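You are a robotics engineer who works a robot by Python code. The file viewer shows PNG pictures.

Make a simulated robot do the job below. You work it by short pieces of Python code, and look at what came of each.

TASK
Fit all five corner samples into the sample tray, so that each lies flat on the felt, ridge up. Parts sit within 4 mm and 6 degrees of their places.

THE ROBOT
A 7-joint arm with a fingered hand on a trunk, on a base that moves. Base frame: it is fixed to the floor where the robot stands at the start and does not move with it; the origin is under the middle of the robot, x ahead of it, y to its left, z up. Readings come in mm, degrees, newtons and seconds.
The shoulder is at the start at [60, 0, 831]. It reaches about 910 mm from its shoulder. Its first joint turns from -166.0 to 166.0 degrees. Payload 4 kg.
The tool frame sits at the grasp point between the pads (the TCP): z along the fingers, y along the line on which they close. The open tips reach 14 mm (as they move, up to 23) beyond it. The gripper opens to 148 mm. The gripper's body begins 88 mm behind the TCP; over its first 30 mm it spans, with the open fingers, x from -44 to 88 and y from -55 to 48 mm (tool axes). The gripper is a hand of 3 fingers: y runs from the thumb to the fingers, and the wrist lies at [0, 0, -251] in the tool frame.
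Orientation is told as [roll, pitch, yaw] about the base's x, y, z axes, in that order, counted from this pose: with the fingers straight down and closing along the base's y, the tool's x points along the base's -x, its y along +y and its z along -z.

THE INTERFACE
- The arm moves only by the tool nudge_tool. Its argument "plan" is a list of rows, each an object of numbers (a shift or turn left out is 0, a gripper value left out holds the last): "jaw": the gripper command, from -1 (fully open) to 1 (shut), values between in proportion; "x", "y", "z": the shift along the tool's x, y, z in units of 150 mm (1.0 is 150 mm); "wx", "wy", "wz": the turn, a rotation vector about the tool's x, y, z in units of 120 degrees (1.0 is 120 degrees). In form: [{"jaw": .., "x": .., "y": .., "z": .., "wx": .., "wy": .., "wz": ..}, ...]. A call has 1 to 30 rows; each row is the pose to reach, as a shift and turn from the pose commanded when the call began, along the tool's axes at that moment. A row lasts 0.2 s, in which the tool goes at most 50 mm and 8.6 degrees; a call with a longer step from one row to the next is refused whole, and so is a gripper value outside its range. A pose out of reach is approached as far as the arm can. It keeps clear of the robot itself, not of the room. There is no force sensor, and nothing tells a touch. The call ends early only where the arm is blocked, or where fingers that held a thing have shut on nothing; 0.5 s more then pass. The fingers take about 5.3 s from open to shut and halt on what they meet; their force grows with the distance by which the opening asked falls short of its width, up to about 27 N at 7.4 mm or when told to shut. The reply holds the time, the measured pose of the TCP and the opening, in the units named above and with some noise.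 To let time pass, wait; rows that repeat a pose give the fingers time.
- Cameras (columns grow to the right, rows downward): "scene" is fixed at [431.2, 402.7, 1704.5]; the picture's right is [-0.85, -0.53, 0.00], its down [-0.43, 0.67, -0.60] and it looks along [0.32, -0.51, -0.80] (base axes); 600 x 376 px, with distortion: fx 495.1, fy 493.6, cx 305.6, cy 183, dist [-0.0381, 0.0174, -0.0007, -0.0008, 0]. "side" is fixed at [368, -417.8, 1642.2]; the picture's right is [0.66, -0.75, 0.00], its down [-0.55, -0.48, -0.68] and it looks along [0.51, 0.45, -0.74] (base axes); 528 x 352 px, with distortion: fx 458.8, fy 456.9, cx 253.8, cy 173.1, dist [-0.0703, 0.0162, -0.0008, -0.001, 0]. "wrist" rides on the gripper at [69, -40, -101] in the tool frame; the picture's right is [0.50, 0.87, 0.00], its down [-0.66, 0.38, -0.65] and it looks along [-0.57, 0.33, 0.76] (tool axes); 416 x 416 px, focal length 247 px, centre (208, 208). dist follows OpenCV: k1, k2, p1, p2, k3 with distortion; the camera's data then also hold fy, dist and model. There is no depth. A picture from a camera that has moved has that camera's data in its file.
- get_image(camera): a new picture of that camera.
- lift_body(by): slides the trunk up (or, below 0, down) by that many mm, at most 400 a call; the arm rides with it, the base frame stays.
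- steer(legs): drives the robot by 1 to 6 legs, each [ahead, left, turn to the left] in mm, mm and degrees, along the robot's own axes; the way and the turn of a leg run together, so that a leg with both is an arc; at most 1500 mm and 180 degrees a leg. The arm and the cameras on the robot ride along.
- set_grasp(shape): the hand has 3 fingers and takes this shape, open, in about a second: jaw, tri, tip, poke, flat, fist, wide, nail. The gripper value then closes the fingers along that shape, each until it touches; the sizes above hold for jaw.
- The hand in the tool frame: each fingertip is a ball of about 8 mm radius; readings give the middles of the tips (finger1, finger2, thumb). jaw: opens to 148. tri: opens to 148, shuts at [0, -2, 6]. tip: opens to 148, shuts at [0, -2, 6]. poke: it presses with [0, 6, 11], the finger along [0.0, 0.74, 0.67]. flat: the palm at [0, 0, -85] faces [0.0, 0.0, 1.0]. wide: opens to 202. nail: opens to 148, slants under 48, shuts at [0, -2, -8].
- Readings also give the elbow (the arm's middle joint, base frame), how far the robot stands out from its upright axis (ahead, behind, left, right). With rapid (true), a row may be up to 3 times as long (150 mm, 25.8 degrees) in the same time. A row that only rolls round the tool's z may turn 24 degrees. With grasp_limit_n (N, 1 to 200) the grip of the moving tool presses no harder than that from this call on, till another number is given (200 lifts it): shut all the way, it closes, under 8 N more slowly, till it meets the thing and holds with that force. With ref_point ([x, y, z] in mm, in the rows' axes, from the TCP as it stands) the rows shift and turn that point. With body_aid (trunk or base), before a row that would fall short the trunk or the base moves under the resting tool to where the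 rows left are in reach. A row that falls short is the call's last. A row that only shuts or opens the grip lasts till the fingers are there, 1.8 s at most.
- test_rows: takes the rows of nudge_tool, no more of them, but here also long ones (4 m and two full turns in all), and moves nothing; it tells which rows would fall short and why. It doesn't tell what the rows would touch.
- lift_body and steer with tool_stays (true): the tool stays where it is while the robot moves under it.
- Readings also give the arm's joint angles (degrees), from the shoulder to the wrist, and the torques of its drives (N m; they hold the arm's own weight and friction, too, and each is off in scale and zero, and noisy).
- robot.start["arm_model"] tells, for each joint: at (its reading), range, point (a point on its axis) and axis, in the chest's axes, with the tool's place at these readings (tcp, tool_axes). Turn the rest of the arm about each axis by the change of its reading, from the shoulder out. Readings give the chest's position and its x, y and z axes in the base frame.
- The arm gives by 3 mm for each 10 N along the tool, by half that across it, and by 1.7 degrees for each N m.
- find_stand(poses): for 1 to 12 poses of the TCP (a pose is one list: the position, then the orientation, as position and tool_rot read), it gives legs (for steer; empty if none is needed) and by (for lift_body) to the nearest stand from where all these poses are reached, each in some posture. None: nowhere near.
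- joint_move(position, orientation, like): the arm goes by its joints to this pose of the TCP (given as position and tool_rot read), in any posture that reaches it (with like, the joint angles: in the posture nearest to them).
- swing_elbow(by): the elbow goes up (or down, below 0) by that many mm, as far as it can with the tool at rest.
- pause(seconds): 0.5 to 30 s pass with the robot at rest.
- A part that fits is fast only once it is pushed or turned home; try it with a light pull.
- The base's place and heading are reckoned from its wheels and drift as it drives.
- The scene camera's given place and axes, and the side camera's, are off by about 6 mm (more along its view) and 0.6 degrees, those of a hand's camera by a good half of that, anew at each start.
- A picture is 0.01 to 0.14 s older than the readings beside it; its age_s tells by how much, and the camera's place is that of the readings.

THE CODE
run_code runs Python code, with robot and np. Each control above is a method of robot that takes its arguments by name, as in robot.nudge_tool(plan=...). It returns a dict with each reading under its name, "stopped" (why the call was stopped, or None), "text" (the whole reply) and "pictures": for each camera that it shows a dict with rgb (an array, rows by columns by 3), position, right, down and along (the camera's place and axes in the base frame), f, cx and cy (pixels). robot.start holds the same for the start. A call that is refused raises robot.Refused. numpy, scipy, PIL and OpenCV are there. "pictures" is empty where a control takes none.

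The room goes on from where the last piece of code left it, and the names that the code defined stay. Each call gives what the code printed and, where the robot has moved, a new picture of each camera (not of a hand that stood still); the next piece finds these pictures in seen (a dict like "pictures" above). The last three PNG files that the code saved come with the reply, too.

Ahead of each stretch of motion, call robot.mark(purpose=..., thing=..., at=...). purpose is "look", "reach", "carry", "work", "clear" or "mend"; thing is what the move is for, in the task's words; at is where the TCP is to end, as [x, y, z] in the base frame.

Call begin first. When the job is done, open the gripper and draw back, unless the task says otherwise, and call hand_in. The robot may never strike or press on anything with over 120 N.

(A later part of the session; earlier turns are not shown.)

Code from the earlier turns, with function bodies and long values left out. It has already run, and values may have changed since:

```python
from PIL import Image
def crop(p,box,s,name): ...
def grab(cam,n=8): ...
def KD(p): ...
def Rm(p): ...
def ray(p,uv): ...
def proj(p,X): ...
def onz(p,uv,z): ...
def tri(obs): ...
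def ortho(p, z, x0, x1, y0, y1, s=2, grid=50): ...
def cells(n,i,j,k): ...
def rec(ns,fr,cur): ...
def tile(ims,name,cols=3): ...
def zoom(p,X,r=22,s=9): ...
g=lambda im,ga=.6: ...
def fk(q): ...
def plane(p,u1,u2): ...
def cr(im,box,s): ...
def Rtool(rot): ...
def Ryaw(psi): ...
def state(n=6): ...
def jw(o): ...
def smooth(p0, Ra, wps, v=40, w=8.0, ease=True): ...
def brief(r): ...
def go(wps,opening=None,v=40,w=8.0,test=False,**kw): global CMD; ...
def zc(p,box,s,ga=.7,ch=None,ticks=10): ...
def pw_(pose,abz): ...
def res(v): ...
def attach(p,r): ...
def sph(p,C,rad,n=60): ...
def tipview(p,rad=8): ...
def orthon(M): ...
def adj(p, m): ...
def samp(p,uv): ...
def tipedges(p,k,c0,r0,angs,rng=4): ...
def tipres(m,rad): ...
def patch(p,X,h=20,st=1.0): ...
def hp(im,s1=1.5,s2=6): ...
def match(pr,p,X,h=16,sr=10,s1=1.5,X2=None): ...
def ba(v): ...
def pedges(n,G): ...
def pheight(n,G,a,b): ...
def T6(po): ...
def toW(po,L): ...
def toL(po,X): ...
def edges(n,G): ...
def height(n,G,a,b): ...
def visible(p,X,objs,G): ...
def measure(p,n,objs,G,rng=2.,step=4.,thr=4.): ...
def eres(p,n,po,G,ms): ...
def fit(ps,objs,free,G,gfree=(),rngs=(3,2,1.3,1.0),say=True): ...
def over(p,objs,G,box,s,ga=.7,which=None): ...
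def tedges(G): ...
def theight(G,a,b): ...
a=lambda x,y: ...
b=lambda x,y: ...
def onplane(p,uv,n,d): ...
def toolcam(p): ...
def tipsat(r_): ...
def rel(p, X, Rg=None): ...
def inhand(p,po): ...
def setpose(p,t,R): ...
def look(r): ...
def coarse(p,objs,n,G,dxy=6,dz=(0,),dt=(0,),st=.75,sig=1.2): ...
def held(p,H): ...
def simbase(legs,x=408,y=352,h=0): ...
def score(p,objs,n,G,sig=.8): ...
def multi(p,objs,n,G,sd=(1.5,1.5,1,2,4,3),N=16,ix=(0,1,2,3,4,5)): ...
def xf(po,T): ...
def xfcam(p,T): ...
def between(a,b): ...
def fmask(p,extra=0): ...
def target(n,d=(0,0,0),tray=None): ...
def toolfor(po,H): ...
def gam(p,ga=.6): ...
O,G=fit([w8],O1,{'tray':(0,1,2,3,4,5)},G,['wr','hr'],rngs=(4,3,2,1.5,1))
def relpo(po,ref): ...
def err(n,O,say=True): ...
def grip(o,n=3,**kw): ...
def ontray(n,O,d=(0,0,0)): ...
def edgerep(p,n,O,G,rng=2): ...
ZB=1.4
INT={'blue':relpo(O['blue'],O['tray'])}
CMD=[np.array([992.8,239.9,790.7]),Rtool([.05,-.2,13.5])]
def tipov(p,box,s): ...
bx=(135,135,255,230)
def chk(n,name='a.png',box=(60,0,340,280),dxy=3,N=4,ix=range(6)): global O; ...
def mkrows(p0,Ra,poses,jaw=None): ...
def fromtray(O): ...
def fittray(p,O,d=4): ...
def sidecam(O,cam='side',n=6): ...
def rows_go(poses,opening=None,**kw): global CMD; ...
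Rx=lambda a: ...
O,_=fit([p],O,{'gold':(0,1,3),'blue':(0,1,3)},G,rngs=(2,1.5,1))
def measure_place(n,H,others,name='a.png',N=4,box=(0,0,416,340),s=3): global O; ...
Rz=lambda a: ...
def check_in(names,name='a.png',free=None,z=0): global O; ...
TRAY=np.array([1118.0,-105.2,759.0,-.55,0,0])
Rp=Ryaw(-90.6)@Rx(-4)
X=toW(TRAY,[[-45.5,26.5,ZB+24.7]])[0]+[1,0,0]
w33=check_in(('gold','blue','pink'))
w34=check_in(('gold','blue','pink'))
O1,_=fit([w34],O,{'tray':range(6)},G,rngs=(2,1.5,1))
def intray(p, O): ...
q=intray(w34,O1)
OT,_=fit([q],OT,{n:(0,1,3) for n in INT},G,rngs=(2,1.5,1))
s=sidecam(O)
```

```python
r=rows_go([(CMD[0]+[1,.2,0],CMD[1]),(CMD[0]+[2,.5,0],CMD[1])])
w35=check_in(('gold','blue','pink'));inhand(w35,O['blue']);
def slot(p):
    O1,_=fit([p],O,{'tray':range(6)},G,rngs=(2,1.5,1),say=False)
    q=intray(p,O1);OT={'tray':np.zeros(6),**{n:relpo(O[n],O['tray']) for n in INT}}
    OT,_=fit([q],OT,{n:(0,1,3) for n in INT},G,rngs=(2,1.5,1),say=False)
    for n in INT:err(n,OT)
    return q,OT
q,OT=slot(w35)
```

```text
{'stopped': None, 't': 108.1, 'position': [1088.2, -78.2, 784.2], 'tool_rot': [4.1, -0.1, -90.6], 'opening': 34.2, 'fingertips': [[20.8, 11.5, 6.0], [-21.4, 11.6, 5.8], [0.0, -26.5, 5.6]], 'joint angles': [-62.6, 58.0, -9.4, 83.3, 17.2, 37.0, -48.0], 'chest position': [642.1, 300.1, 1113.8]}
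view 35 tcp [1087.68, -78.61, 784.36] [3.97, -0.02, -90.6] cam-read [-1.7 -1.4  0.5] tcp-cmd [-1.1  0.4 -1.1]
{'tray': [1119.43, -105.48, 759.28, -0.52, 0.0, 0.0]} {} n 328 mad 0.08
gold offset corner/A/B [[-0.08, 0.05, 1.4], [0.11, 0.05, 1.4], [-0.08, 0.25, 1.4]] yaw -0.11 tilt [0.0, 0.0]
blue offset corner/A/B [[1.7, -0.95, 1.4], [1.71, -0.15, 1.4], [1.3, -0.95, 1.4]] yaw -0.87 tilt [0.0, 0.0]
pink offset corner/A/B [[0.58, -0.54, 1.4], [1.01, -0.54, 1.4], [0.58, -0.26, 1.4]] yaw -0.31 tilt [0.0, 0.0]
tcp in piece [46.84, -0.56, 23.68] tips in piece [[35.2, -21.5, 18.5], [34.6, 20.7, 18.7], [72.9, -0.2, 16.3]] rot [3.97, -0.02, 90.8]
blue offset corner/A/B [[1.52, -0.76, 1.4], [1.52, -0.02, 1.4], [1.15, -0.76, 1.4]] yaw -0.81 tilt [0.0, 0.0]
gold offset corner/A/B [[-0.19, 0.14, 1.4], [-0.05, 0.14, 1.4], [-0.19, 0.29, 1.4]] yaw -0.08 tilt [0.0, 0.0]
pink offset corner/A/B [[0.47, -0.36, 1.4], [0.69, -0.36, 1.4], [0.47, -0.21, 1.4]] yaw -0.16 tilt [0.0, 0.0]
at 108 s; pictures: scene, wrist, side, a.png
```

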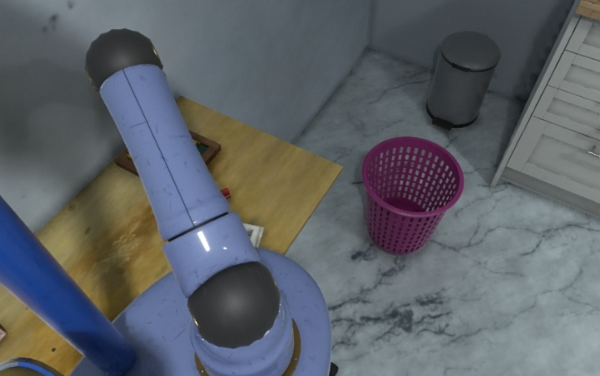

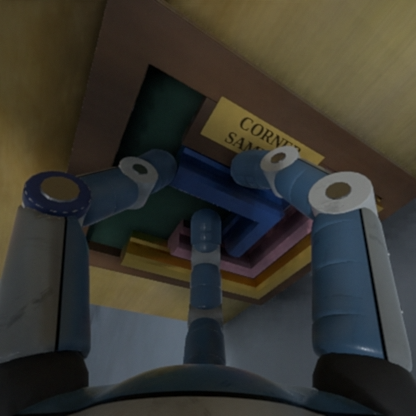

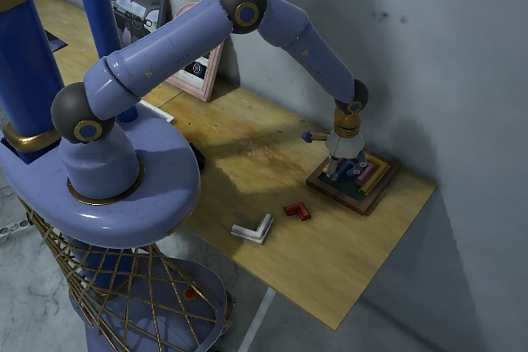

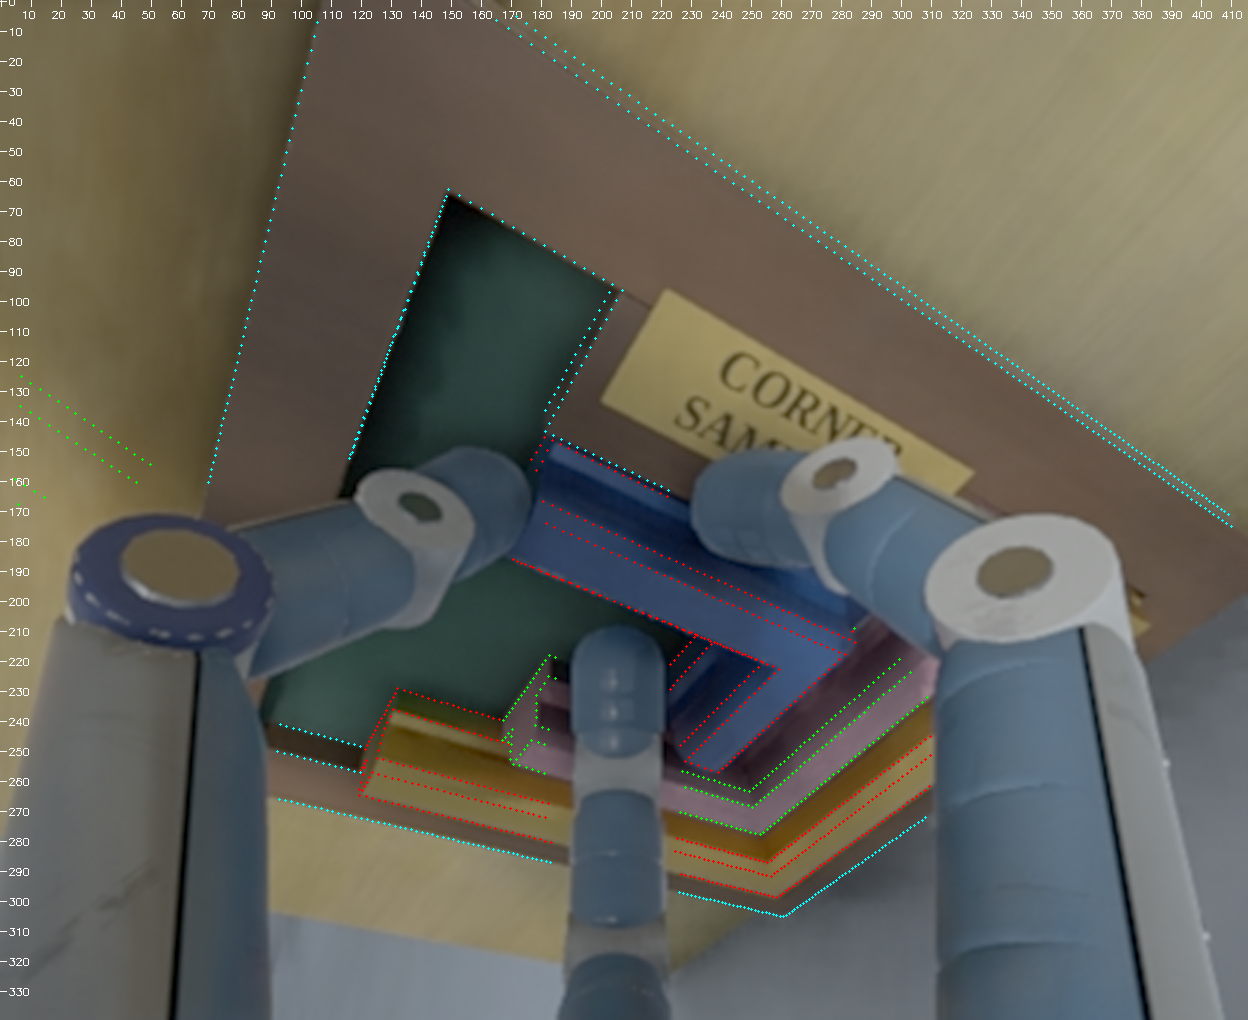

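```python
for n in INT: INT[n]=(OT[n]+relpo(O[n],O['tray']))/2
TRAY=np.array([1118.4,-105.0,759.3,-.55,0,0])
O['white'][2]=748.7
psi=O['white'][3]-180;gp=toW(O['white'],[[19.5,-4,22.5]])[0];Rg=Ryaw(psi)@Rx(2);print(gp,psi)
robot.mark(purpose='reach',thing='white corner sample',at=gp.round(1).tolist())
poses=smooth(CMD[0],CMD[1],[(CMD[0]+[-5,0,6],CMD[1]),(CMD[0]+[-12,0,24],CMD[1]),(CMD[0]+[-50,8,38],Ryaw(-100)),(gp+[15,-3,42],Rg),(gp+[0,0,20],Rg)],25,8.3)
rows=mkrows(CMD[0],CMD[1],poses)
for row in rows[3:]:row['jaw']=jw(25)
r=robot.nudge_tool(plan=rows,grasp_limit_n=5);CMD=[poses[-1][0],poses[-1][1]];brief(r)
w36=p=look(r)
O=coarse(p,O,'white',G,8,(-1.5,0,1.5),(-2,0,2),1);O,_=fit([p],O,{'white':(0,1,2,3)},G);inhand(p,O['white'])
Image.fromarray(over(p,O,G,(0,0,416,340),3,which=['white'])).save('a.png')
```

```text
[832.2 -24.9 771.2] -164.5064014711947
{'stopped': None, 't': 111.2, 'position': [830.0, -25.3, 790.3], 'tool_rot': [-2.1, 0.1, -164.5], 'opening': 25.2, 'fingertips': [[18.1, 9.8, 6.2], [-17.2, 10.2, 5.9], [-0.5, -21.5, 5.6]], 'joint angles': [-54.0, 40.1, -17.6, 130.7, 44.8, 17.3, -21.7], 'chest position': [642.3, 298.8, 1111.8]}
view 36 tcp [829.74, -25.31, 790.62] [-2.14, 0.13, -164.56] cam-read [-0.9 -0.   1.1] tcp-cmd [-2.5 -0.5 -0.6]
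{'white': [810.42, -28.17, 748.38, 15.37, 0.0, 0.0]} {} n 214 mad 0.12
tcp in piece [19.39, -2.36, 42.24] tips in piece [[37.5, -11.9, 35.7], [2.2, -12.4, 35.9], [18.9, 19.3, 37.4]] rot [-2.14, 0.13, -179.93]
at 111 s; pictures: scene, wrist, side, a.png
```

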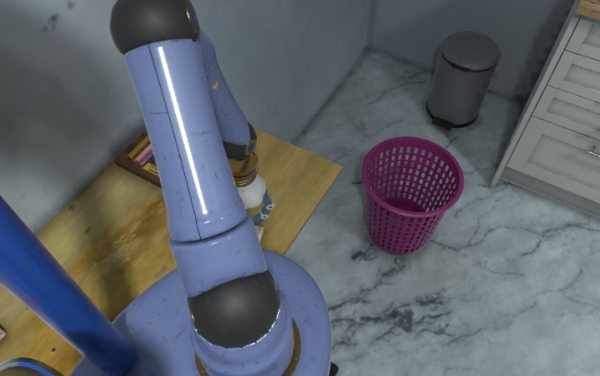

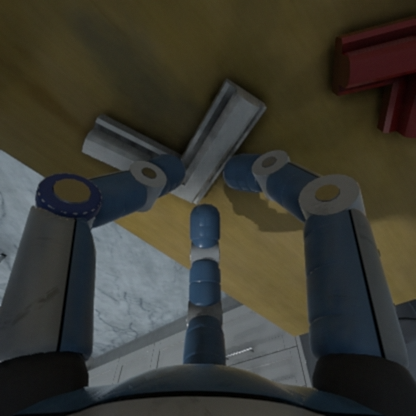

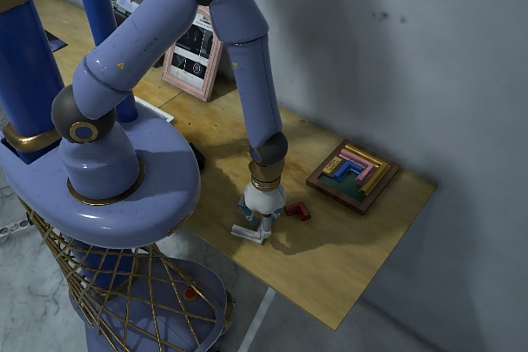

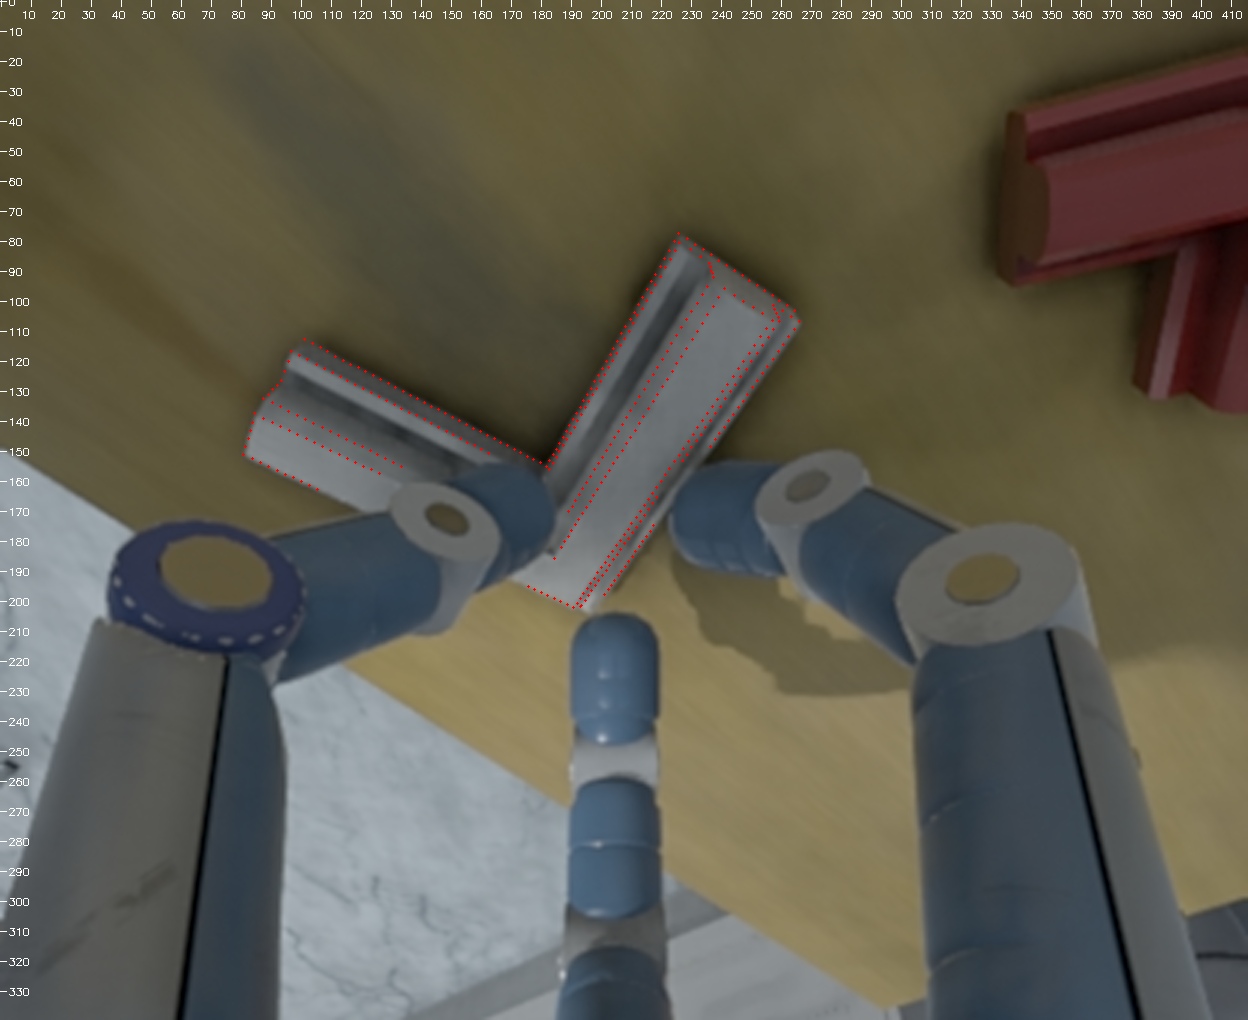

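```python
gp=toW(O['white'],[[19.5,-4.9,22.0]])[0];e=rel(w36,gp)
r=go([(e[0]+[0,0,14],e[1]),e],v=7)
r=grip(0,4,grasp_limit_n=5)
w37,HW=chk('white',dxy=5,ix=range(4),box=(30,20,310,300))
```

```text
{'stopped': None, 't': 112.7, 'position': [832.6, -28.9, 772.5], 'tool_rot': [-2.0, 0.1, -164.6], 'opening': 26.0, 'fingertips': [[16.5, 9.6, 4.3], [-16.4, 9.6, 5.6], [-0.5, -21.5, 5.6]], 'joint angles': [-51.4, 43.2, -14.5, 129.1, 46.2, 15.0, -23.1], 'chest position': [642.1, 299.3, 1111.9]}
{'stopped': None, 't': 115.0, 'position': [833.0, -26.7, 772.5], 'tool_rot': [-2.1, 0.2, -164.6], 'opening': 15.2, 'fingertips': [[4.5, 3.9, 5.4], [-8.5, 5.7, 4.1], [-0.5, -21.5, 5.6]], 'joint angles': [-51.2, 43.2, -14.4, 129.0, 46.2, 15.1, -23.2], 'chest position': [642.3, 299.2, 1111.8]}
view 37 tcp [832.41, -27.1, 772.46] [-2.17, 0.21, -164.65] cam-read [-2.  -1.3 -0.1] tcp-cmd [-0.6  0.2  1.5]
white 1.101 [806.65, -25.78, 748.53, 15.89, 0.0, 0.0]
white 1.101 [806.65, -25.78, 748.53, 15.89, 0.0, 0.0]
white 1.101 [806.65, -25.78, 748.53, 15.89, 0.0, 0.0]
tcp in piece [24.41, -8.32, 23.93] tips in piece [[28.9, -12.1, 18.4], [15.9, -13.8, 19.6], [24.1, 13.4, 19.1]] rot [-2.17, 0.21, 179.46]
at 115 s; pictures: scene, wrist, side, a.png
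```

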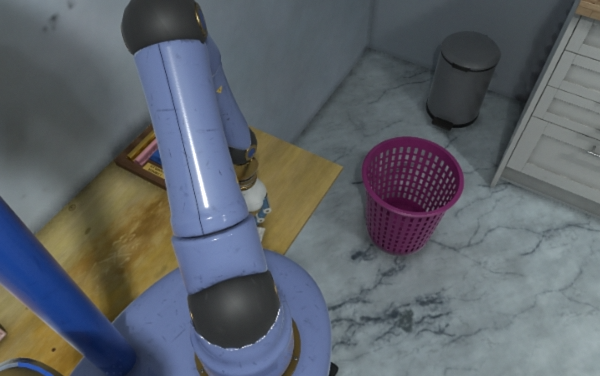

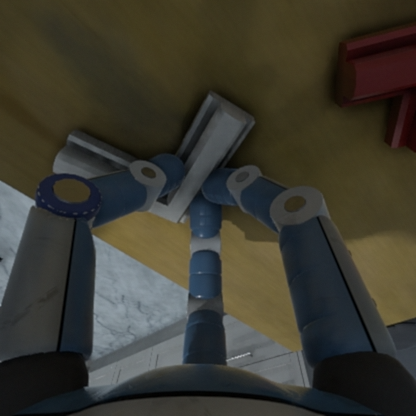

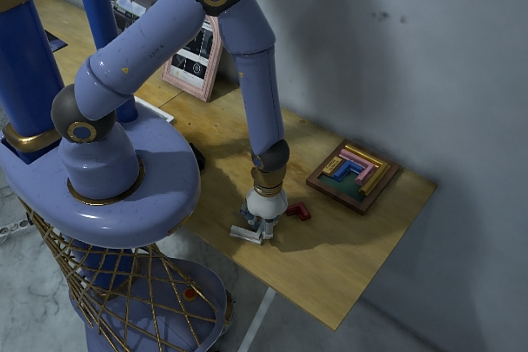

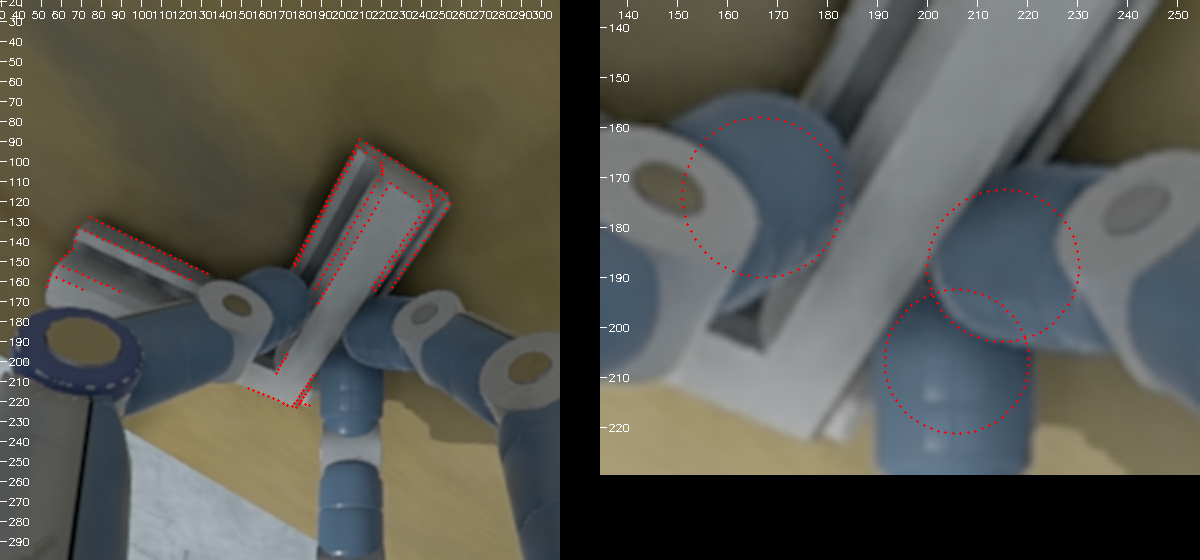

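```python
O['tray']=TRAY+[-2,1,0,0,0,0]
robot.mark(purpose='carry',thing='white corner sample',at=toolfor(target('white',(0,0,ZB+4)),HW)[0].round(1).tolist())
r=rows_go([(CMD[0]+[0,0,z],CMD[1]) for z in(1,2,3.5,6,10,14)])
w38=p=look(r)
O['white']=held(p,HW);O=multi(p,O,'white',G,sd=(1,1,1,1,5,3),N=10);HW=inhand(p,O['white'])
tile([over(p,O,G,(30,20,310,300),2,which=['white']),tipov(p,bx,5)],'b.png',2)
if not r['stopped'] and np.abs(O['white'][4:]).max()<5 and toL(O['white'],p['tt'])[2]<26:
    X,Rg=toolfor(target('white',(0,-.4,ZB+15)),HW);print(X)
    r=go([(CMD[0]+[4,-1,20],CMD[1]),(CMD[0]+[40,-14,40],Rz(-2)@CMD[1]),(X+[-22,5,20],Rg),(X+[0,0,11],Rg),(X,Rg)],v=20)
    O=fromtray(O)
    w39,HW=measure_place('white',HW,('gold','blue','pink'))
```

```text
{'stopped': None, 't': 116.5, 'position': [833.2, -25.1, 784.6], 'tool_rot': [-2.1, 0.1, -164.6], 'opening': 14.4, 'fingertips': [[6.8, 3.9, 5.2], [-8.5, 5.7, 4.1], [-0.5, -21.5, 5.6]], 'joint angles': [-53.2, 41.2, -16.5, 129.9, 44.9, 16.7, -21.6], 'chest position': [642.3, 299.1, 1111.8]}
view 38 tcp [832.6, -25.46, 784.48] [-2.12, 0.12, -164.56] cam-read [-2.  -1.2 -0.4] tcp-cmd [-0.4  1.8 -0.5]
white 1.14 [808.24, -24.82, 759.46, 18.97, -0.06, -2.47]
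white 1.14 [808.24, -24.82, 759.46, 18.97, -0.06, -2.47]
white 1.14 [808.24, -24.82, 759.46, 18.97, -0.06, -2.47]
tcp in piece [23.89, -8.56, 24.01] tips in piece [[30.2, -12.7, 18.4], [14.9, -13.6, 20.1], [24.5, 13.1, 19.2]] rot [-2.03, -2.35, 176.47]
[1074.6 -112.6  799.7]
{'stopped': None, 't': 120.2, 'position': [1074.6, -111.6, 798.8], 'tool_rot': [-1.9, -2.5, 176.2], 'opening': 14.9, 'fingertips': [[6.8, 3.9, 5.2], [-8.5, 5.7, 4.1], [-0.5, -21.5, 5.6]], 'joint angles': [-72.9, 66.1, -34.2, 72.3, 38.6, 56.3, 32.9], 'chest position': [642.4, 299.0, 1111.6]}
view 39 tcp [1074.31, -111.96, 798.78] [-1.97, -2.45, 176.11] cam-read [-1.  -1.2 -0.1] tcp-cmd [-0.2  0.6 -0.9]
white 1.235 [1050.4, -103.41, 774.8, -0.25, 0.38, 0.19]
white 1.235 [1050.4, -103.41, 774.8, -0.25, 0.38, 0.19]
white 1.114 [1048.39, -104.32, 771.71, 0.45, -1.07, -3.4]
tcp in piece [23.86, -8.28, 24.12] tips in piece [[30.2, -12.4, 18.5], [14.9, -13.3, 20.2], [24.5, 13.4, 19.1]] rot [-1.6, -2.24, 176.35]
{'tray': [1117.58, -104.1, 759.14, -0.26, 0.0, 0.0]} {} n 185 mad 0.17
gold offset corner/A/B [[0.05, -0.84, 1.4], [0.83, -0.84, 1.4], [0.05, -0.06, 1.4]] yaw -0.43 tilt [0.0, 0.0]
blue offset corner/A/B [[1.76, -1.4, 1.4], [1.78, 0.05, 1.4], [1.04, -1.39, 1.4]] yaw -1.58 tilt [0.0, 0.0]
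pink offset corner/A/B [[0.98, -1.27, 1.4], [1.45, -1.27, 1.4], [0.99, -0.96, 1.4]] yaw -0.34 tilt [0.0, 0.0]
white offset corner/A/B [[-1.53, 0.39, 15.66], [-1.53, 0.39, 15.48], [-1.54, 0.38, 16.01]] yaw 0.01 tilt [0.38, 0.19]
at 120 s; pictures: scene, wrist, side, b.png, a.png
```

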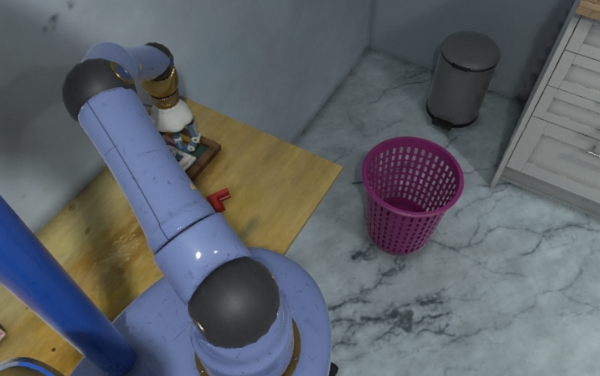

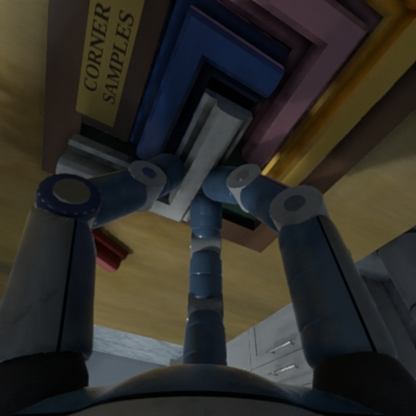

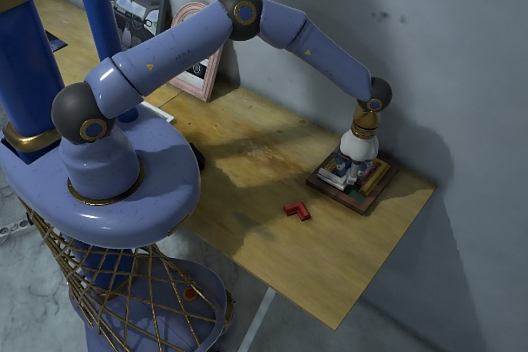

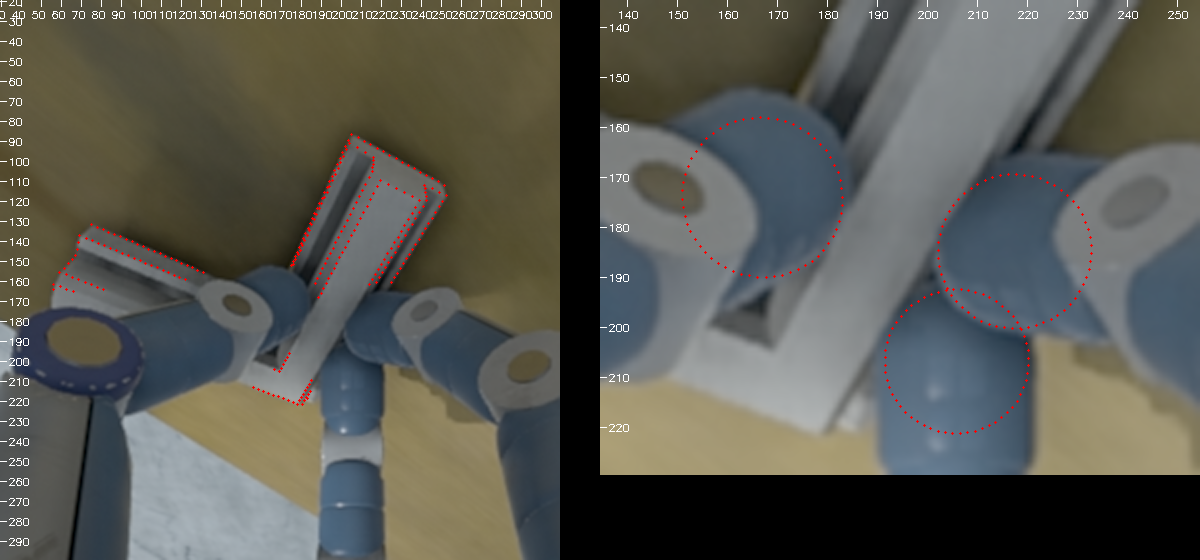

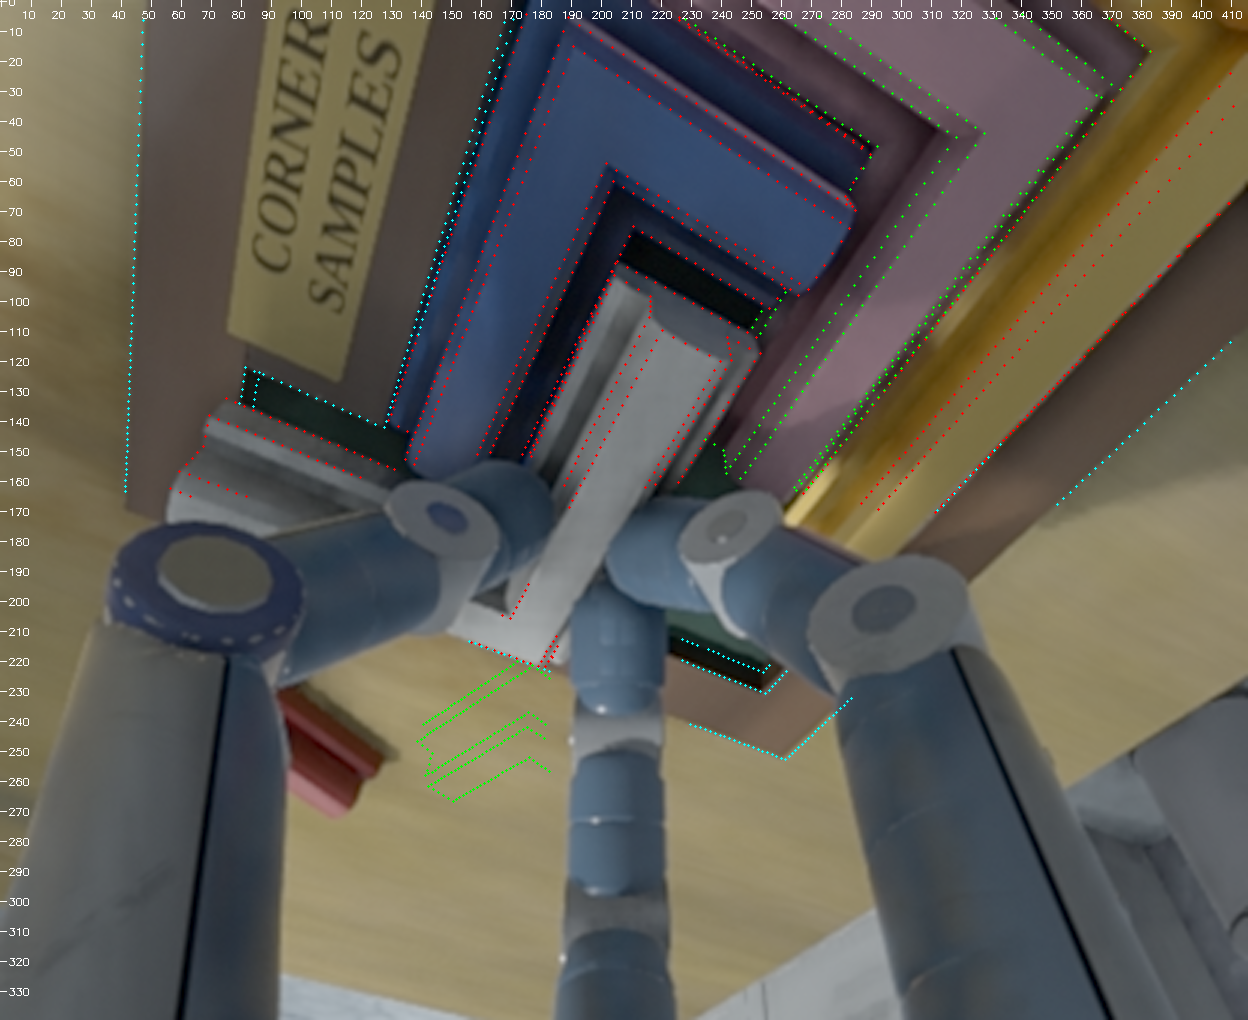

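```python
def tgt(n,d,yaw=0): t=target(n,d);t[3]+=yaw;return t
e1=rel(w39,*toolfor(tgt('white',(-.2,-.3,13.5),-.45),HW));e2=rel(w39,*toolfor(tgt('white',(-.2,-.3,10),-.45),HW))
r=go([e1,e2],v=2.5,w=1.5)
w40,HW=measure_place('white',HW,('gold','blue','pink'))
```

```text
{'stopped': None, 't': 121.3, 'position': [1075.0, -113.2, 795.5], 'tool_rot': [-1.5, -2.1, 175.5], 'opening': 14.9, 'fingertips': [[6.8, 3.9, 5.2], [-8.5, 5.7, 4.1], [-0.5, -21.5, 5.6]], 'joint angles': [-72.8, 66.7, -34.0, 72.2, 38.9, 55.3, 33.3], 'chest position': [642.5, 298.9, 1111.6]}
view 40 tcp [1074.71, -113.83, 795.22] [-1.51, -2.13, 175.52] cam-read [-1.  -2.1 -0.9] tcp-cmd [-1.  -0.5  1. ]
white 1.283 [1050.79, -105.41, 770.98, -0.76, -0.25, 0.23]
white 1.283 [1050.78, -105.41, 771.01, -0.77, -0.27, 0.26]
white 1.283 [1050.78, -105.41, 771.01, -0.77, -0.27, 0.26]
tcp in piece [23.93, -8.2, 24.29] tips in piece [[30.3, -12.4, 18.7], [15.0, -13.2, 20.3], [24.7, 13.5, 19.4]] rot [-1.78, -1.92, 176.29]
{'tray': [1116.36, -104.53, 760.19, -0.56, 0.0, 0.0]} {} n 171 mad 0.12
gold offset corner/A/B [[0.3, -1.06, 1.4], [0.68, -1.07, 1.4], [0.3, -0.69, 1.4]] yaw -0.21 tilt [0.0, 0.0]
blue offset corner/A/B [[2.07, -1.51, 1.4], [2.09, -0.2, 1.4], [1.42, -1.5, 1.4]] yaw -1.42 tilt [0.0, 0.0]
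pink offset corner/A/B [[0.98, 0.05, 1.4], [0.94, 0.05, 1.4], [0.98, 0.03, 1.4]] yaw 0.03 tilt [0.0, 0.0]
white offset corner/A/B [[0.09, -1.52, 10.8], [0.08, -1.71, 10.59], [0.27, -1.52, 10.57]] yaw -0.21 tilt [-0.25, 0.23]
at 121 s; pictures: scene, wrist, side, a.png
```

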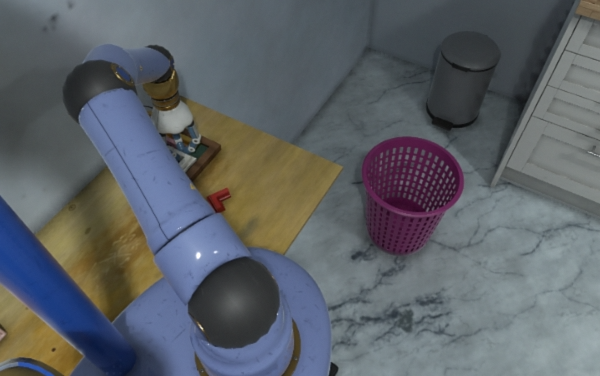

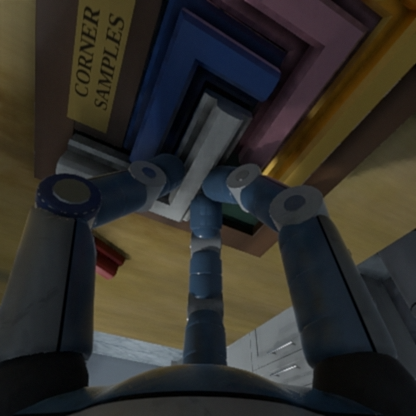

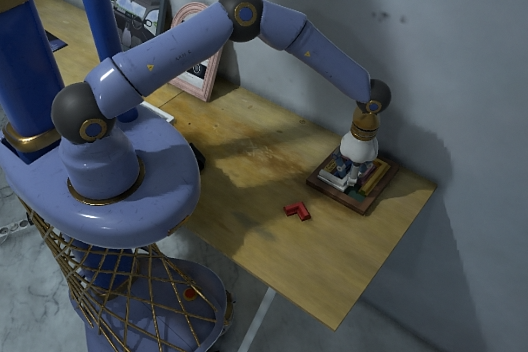

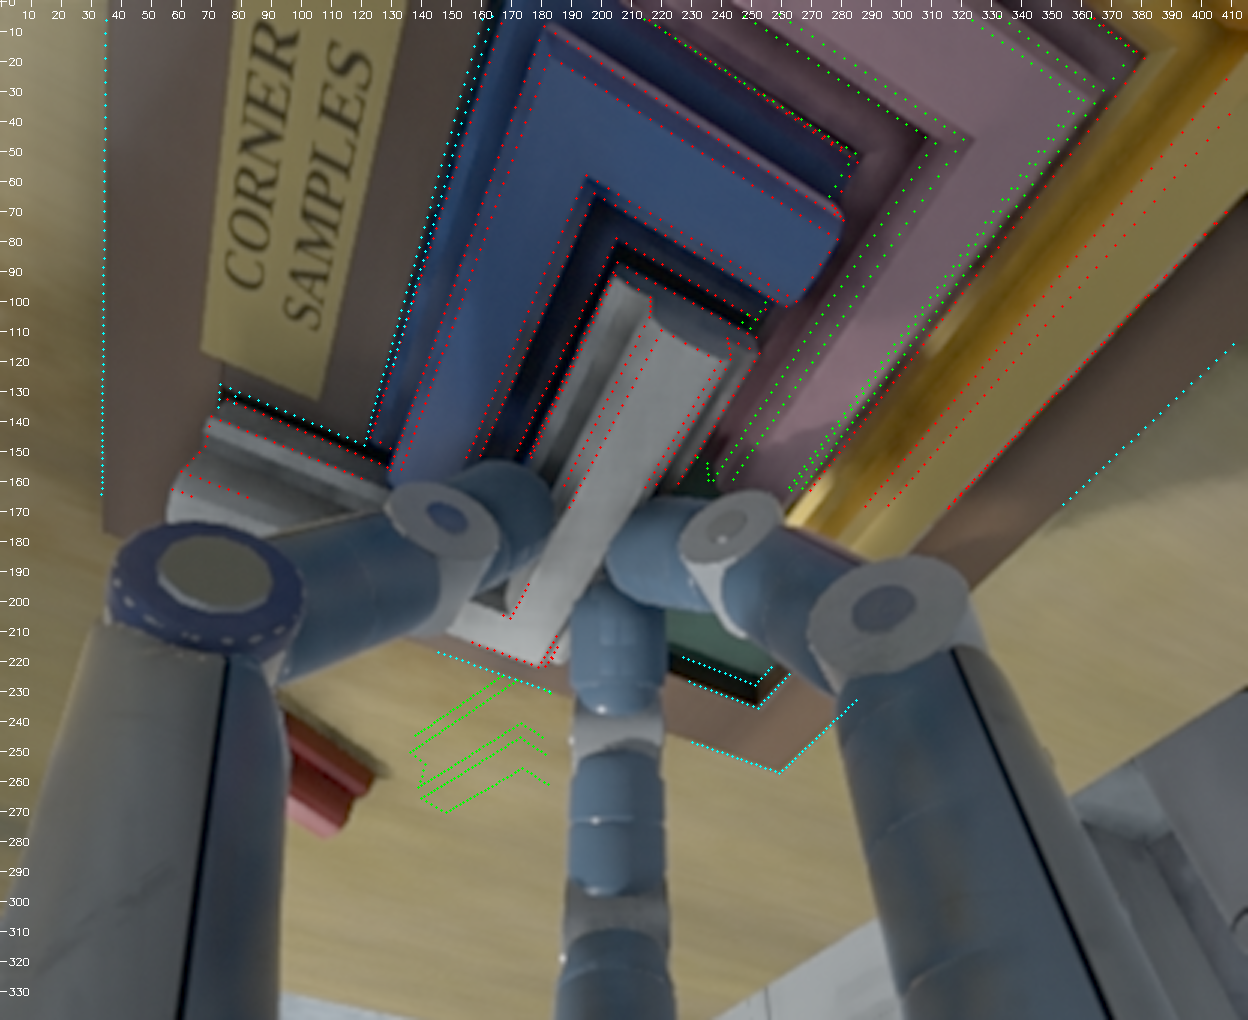

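```python
r=rows_go([(CMD[0]+[0,.9,-.7],CMD[1]),(CMD[0]+[0,.9,-2.5],CMD[1]),(CMD[0]+[0,1.0,-4.5],CMD[1]),(CMD[0]+[0,1.1,-6],CMD[1])])
w41,HW=measure_place('white',HW,('gold','blue','pink'))
```

```text
{'stopped': None, 't': 122.4, 'position': [1075.6, -110.4, 790.4], 'tool_rot': [-1.5, -2.1, 175.4], 'opening': 15.0, 'fingertips': [[6.8, 3.9, 5.2], [-6.5, 4.1, 3.7], [-0.5, -21.5, 5.6]], 'joint angles': [-72.9, 66.9, -33.7, 72.6, 39.1, 54.6, 33.2], 'chest position': [642.6, 299.0, 1111.7]}
view 41 tcp [1075.35, -111.4, 790.01] [-1.46, -2.05, 175.45] cam-read [-0.8 -3.3 -1.3] tcp-cmd [-0.4  0.8  1.8]
white 1.123 [1050.51, -103.15, 767.74, -0.23, 0.32, 4.98]
white 1.123 [1050.51, -103.15, 767.74, -0.23, 0.32, 4.98]
white 0.991 [1052.19, -104.11, 766.93, 1.25, -2.39, -5.53]
tcp in piece [22.85, -8.02, 24.4] tips in piece [[29.6, -12.3, 19.4], [16.3, -11.5, 20.3], [24.2, 13.6, 19.3]] rot [-1.52, 2.94, 175.69]
{'tray': [1117.08, -104.12, 760.0, -0.55, 0.0, 0.0]} {} n 189 mad 0.12
gold offset corner/A/B [[0.15, 0.92, 1.4], [-2.53, 0.88, 1.4], [0.19, -1.76, 1.4]] yaw 1.46 tilt [0.0, 0.0]
blue offset corner/A/B [[2.06, -0.73, 1.4], [2.07, 0.52, 1.4], [1.43, -0.73, 1.4]] yaw -1.36 tilt [0.0, 0.0]
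pink offset corner/A/B [[1.57, -1.25, 1.4], [1.39, -1.25, 1.4], [1.57, -1.37, 1.4]] yaw 0.13 tilt [0.0, 0.0]
white offset corner/A/B [[-0.93, 0.34, 7.74], [-1.12, 0.63, 3.18], [-1.19, 0.33, 8.03]] yaw 0.32 tilt [0.32, 4.98]
at 122 s; pictures: scene, wrist, side, a.png
```

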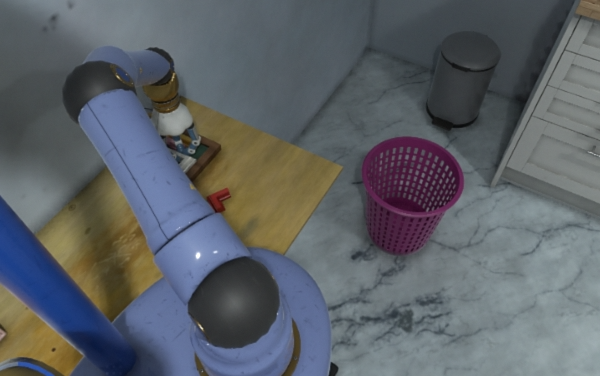

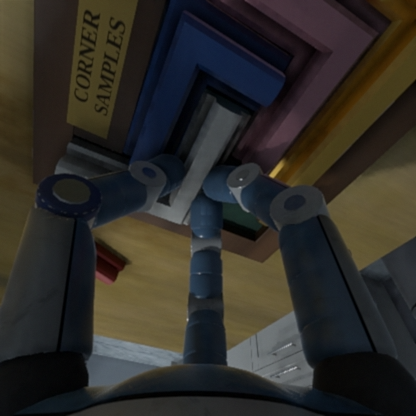

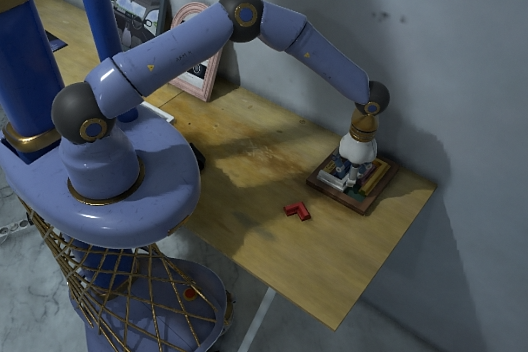

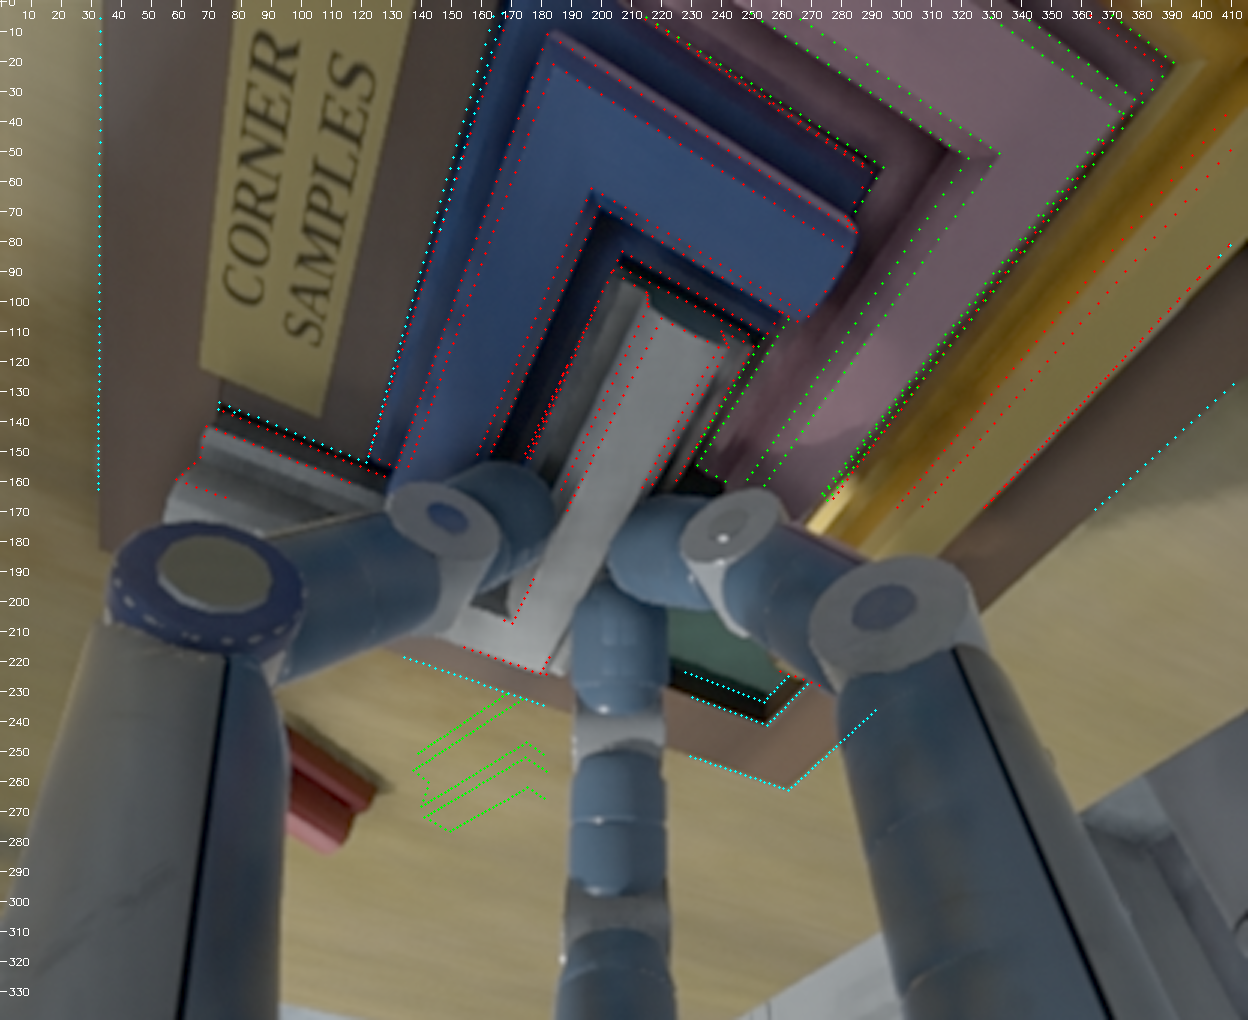

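```python
r=rows_go([(CMD[0]+[.8,-.1,0],CMD[1]),(CMD[0]+[1.5,-.2,0],CMD[1])])
w42,HW=measure_place('white',HW,('blue',),N=8,box=(20,50,300,280),s=4)
s=sidecam(O);tile([over(s,O,G,(305,155,375,215),8,which=['white','tray']),zc(s,(305,155,375,215),8)],'c.png',2)
```

```text
{'stopped': None, 't': 123.0, 'position': [1077.2, -112.6, 789.6], 'tool_rot': [-1.5, -2.1, 175.5], 'opening': 15.4, 'fingertips': [[6.8, 3.9, 5.2], [-8.0, 5.2, 4.1], [-0.5, -21.5, 5.6]], 'joint angles': [-72.9, 67.1, -33.7, 72.2, 39.0, 54.8, 33.3], 'chest position': [642.3, 299.1, 1111.6]}
view 42 tcp [1076.49, -112.48, 789.47] [-1.48, -2.12, 175.51] cam-read [-2.4  0.4 -0.4] tcp-cmd [-0.7 -0.1  1.3]
white 1.14 [1051.3, -104.2, 767.33, -0.16, 0.11, 5.13]
white 1.139 [1051.29, -104.21, 767.31, -0.14, 0.11, 5.13]
white 1.139 [1051.29, -104.21, 767.33, -0.15, 0.1, 5.14]
tcp in piece [23.14, -8.16, 24.33] tips in piece [[29.9, -12.4, 19.4], [15.0, -12.6, 19.7], [24.5, 13.5, 19.4]] rot [-1.76, 3.0, 175.67]
{'tray': [1117.76, -104.99, 759.55, -0.46, 0.0, 0.0]} {} n 191 mad 0.11
blue offset corner/A/B [[2.12, -0.67, 1.4], [2.14, 0.59, 1.4], [1.49, -0.66, 1.4]] yaw -1.38 tilt [0.0, 0.0]
white offset corner/A/B [[-0.81, 0.26, 7.78], [-1.03, 0.53, 3.09], [-1.08, 0.26, 7.88]] yaw 0.3 tilt [0.11, 5.13]
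at 123 s; pictures: scene, wrist, side, a.png, c.png
```

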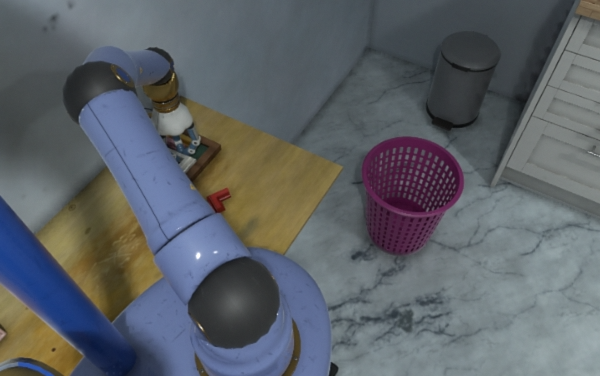

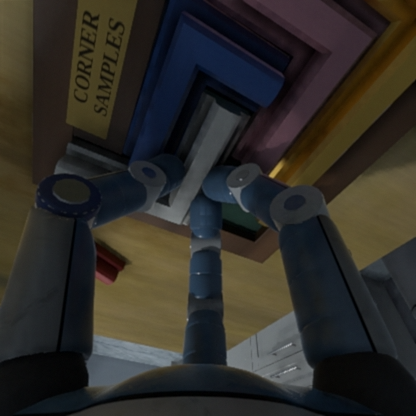

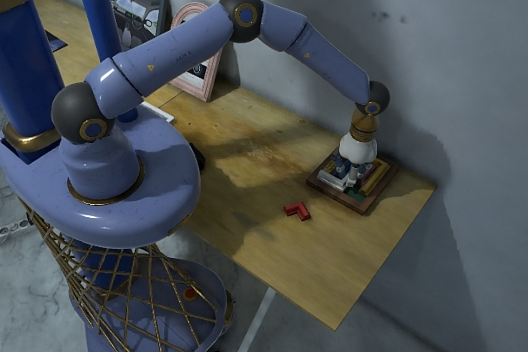

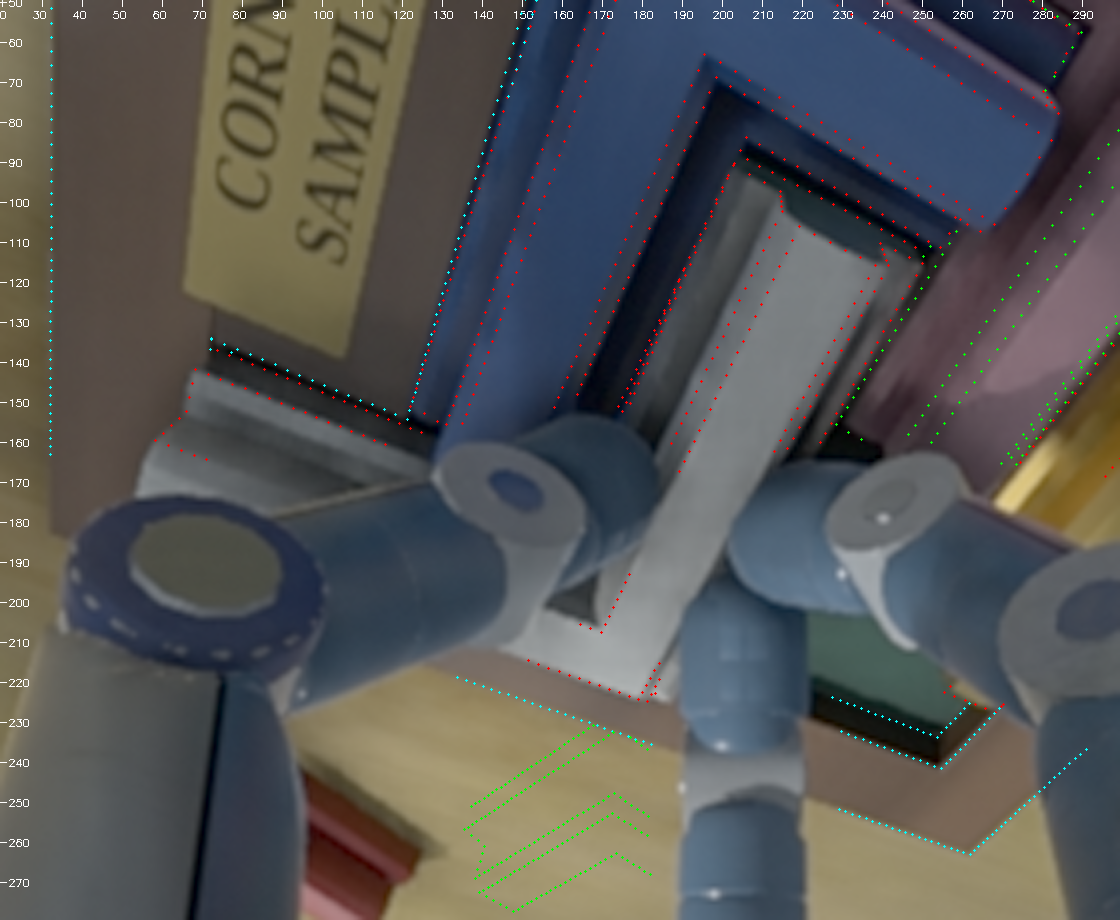

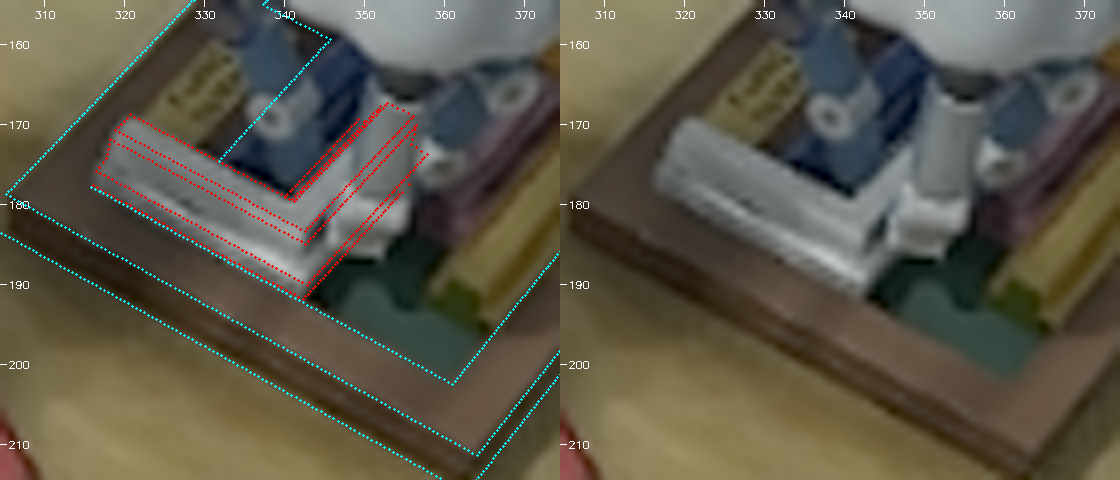

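```python
r=rows_go([(CMD[0]+[.6,0,.8],CMD[1]),(CMD[0]+[1.2,0,1.0],Rz(-.3)@CMD[1])])
w43,HW=measure_place('white',HW,('blue',),N=8,box=(20,50,300,280),s=4)
s=sidecam(O);tile([over(s,O,G,(305,155,375,215),8,which=['white','tray']),zc(s,(305,155,375,215),8)],'c.png',2)
```

```text
{'stopped': None, 't': 123.7, 'position': [1078.5, -111.9, 787.9], 'tool_rot': [-1.5, -2.3, 175.1], 'opening': 15.4, 'fingertips': [[6.8, 3.9, 5.2], [-8.0, 5.2, 4.1], [-0.5, -21.5, 5.6]], 'joint angles': [-72.8, 67.4, -33.8, 71.6, 39.0, 55.1, 34.1], 'chest position': [642.3, 299.0, 1111.6]}
view 43 tcp [1077.64, -111.93, 788.04] [-1.52, -2.24, 175.08] cam-read [-2.9 -0.1  0.5] tcp-cmd [-0.8  0.4 -1.1]
white 1.091 [1052.94, -103.28, 764.27, -0.74, -0.32, 1.47]
white 1.091 [1052.93, -103.3, 764.27, -0.73, -0.35, 1.49]
white 1.086 [1052.96, -103.29, 764.25, -0.72, -0.36, 1.33]
tcp in piece [24.18, -8.47, 24.35] tips in piece [[30.6, -12.7, 18.9], [15.8, -12.9, 20.2], [25.2, 13.2, 19.5]] rot [-1.96, -0.8, 175.82]
{'tray': [1117.5, -104.34, 758.99, -1.06, 0.0, 0.0]} {} n 190 mad 0.12
blue offset corner/A/B [[1.85, -0.62, 1.4], [1.86, 0.43, 1.4], [1.33, -0.62, 1.4]] yaw -1.15 tilt [0.0, 0.0]
white offset corner/A/B [[1.09, -0.13, 5.28], [1.07, 0.16, 3.93], [0.79, -0.13, 4.98]] yaw 0.32 tilt [-0.32, 1.47]
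at 124 s; pictures: scene, wrist, side, a.png, c.png
```

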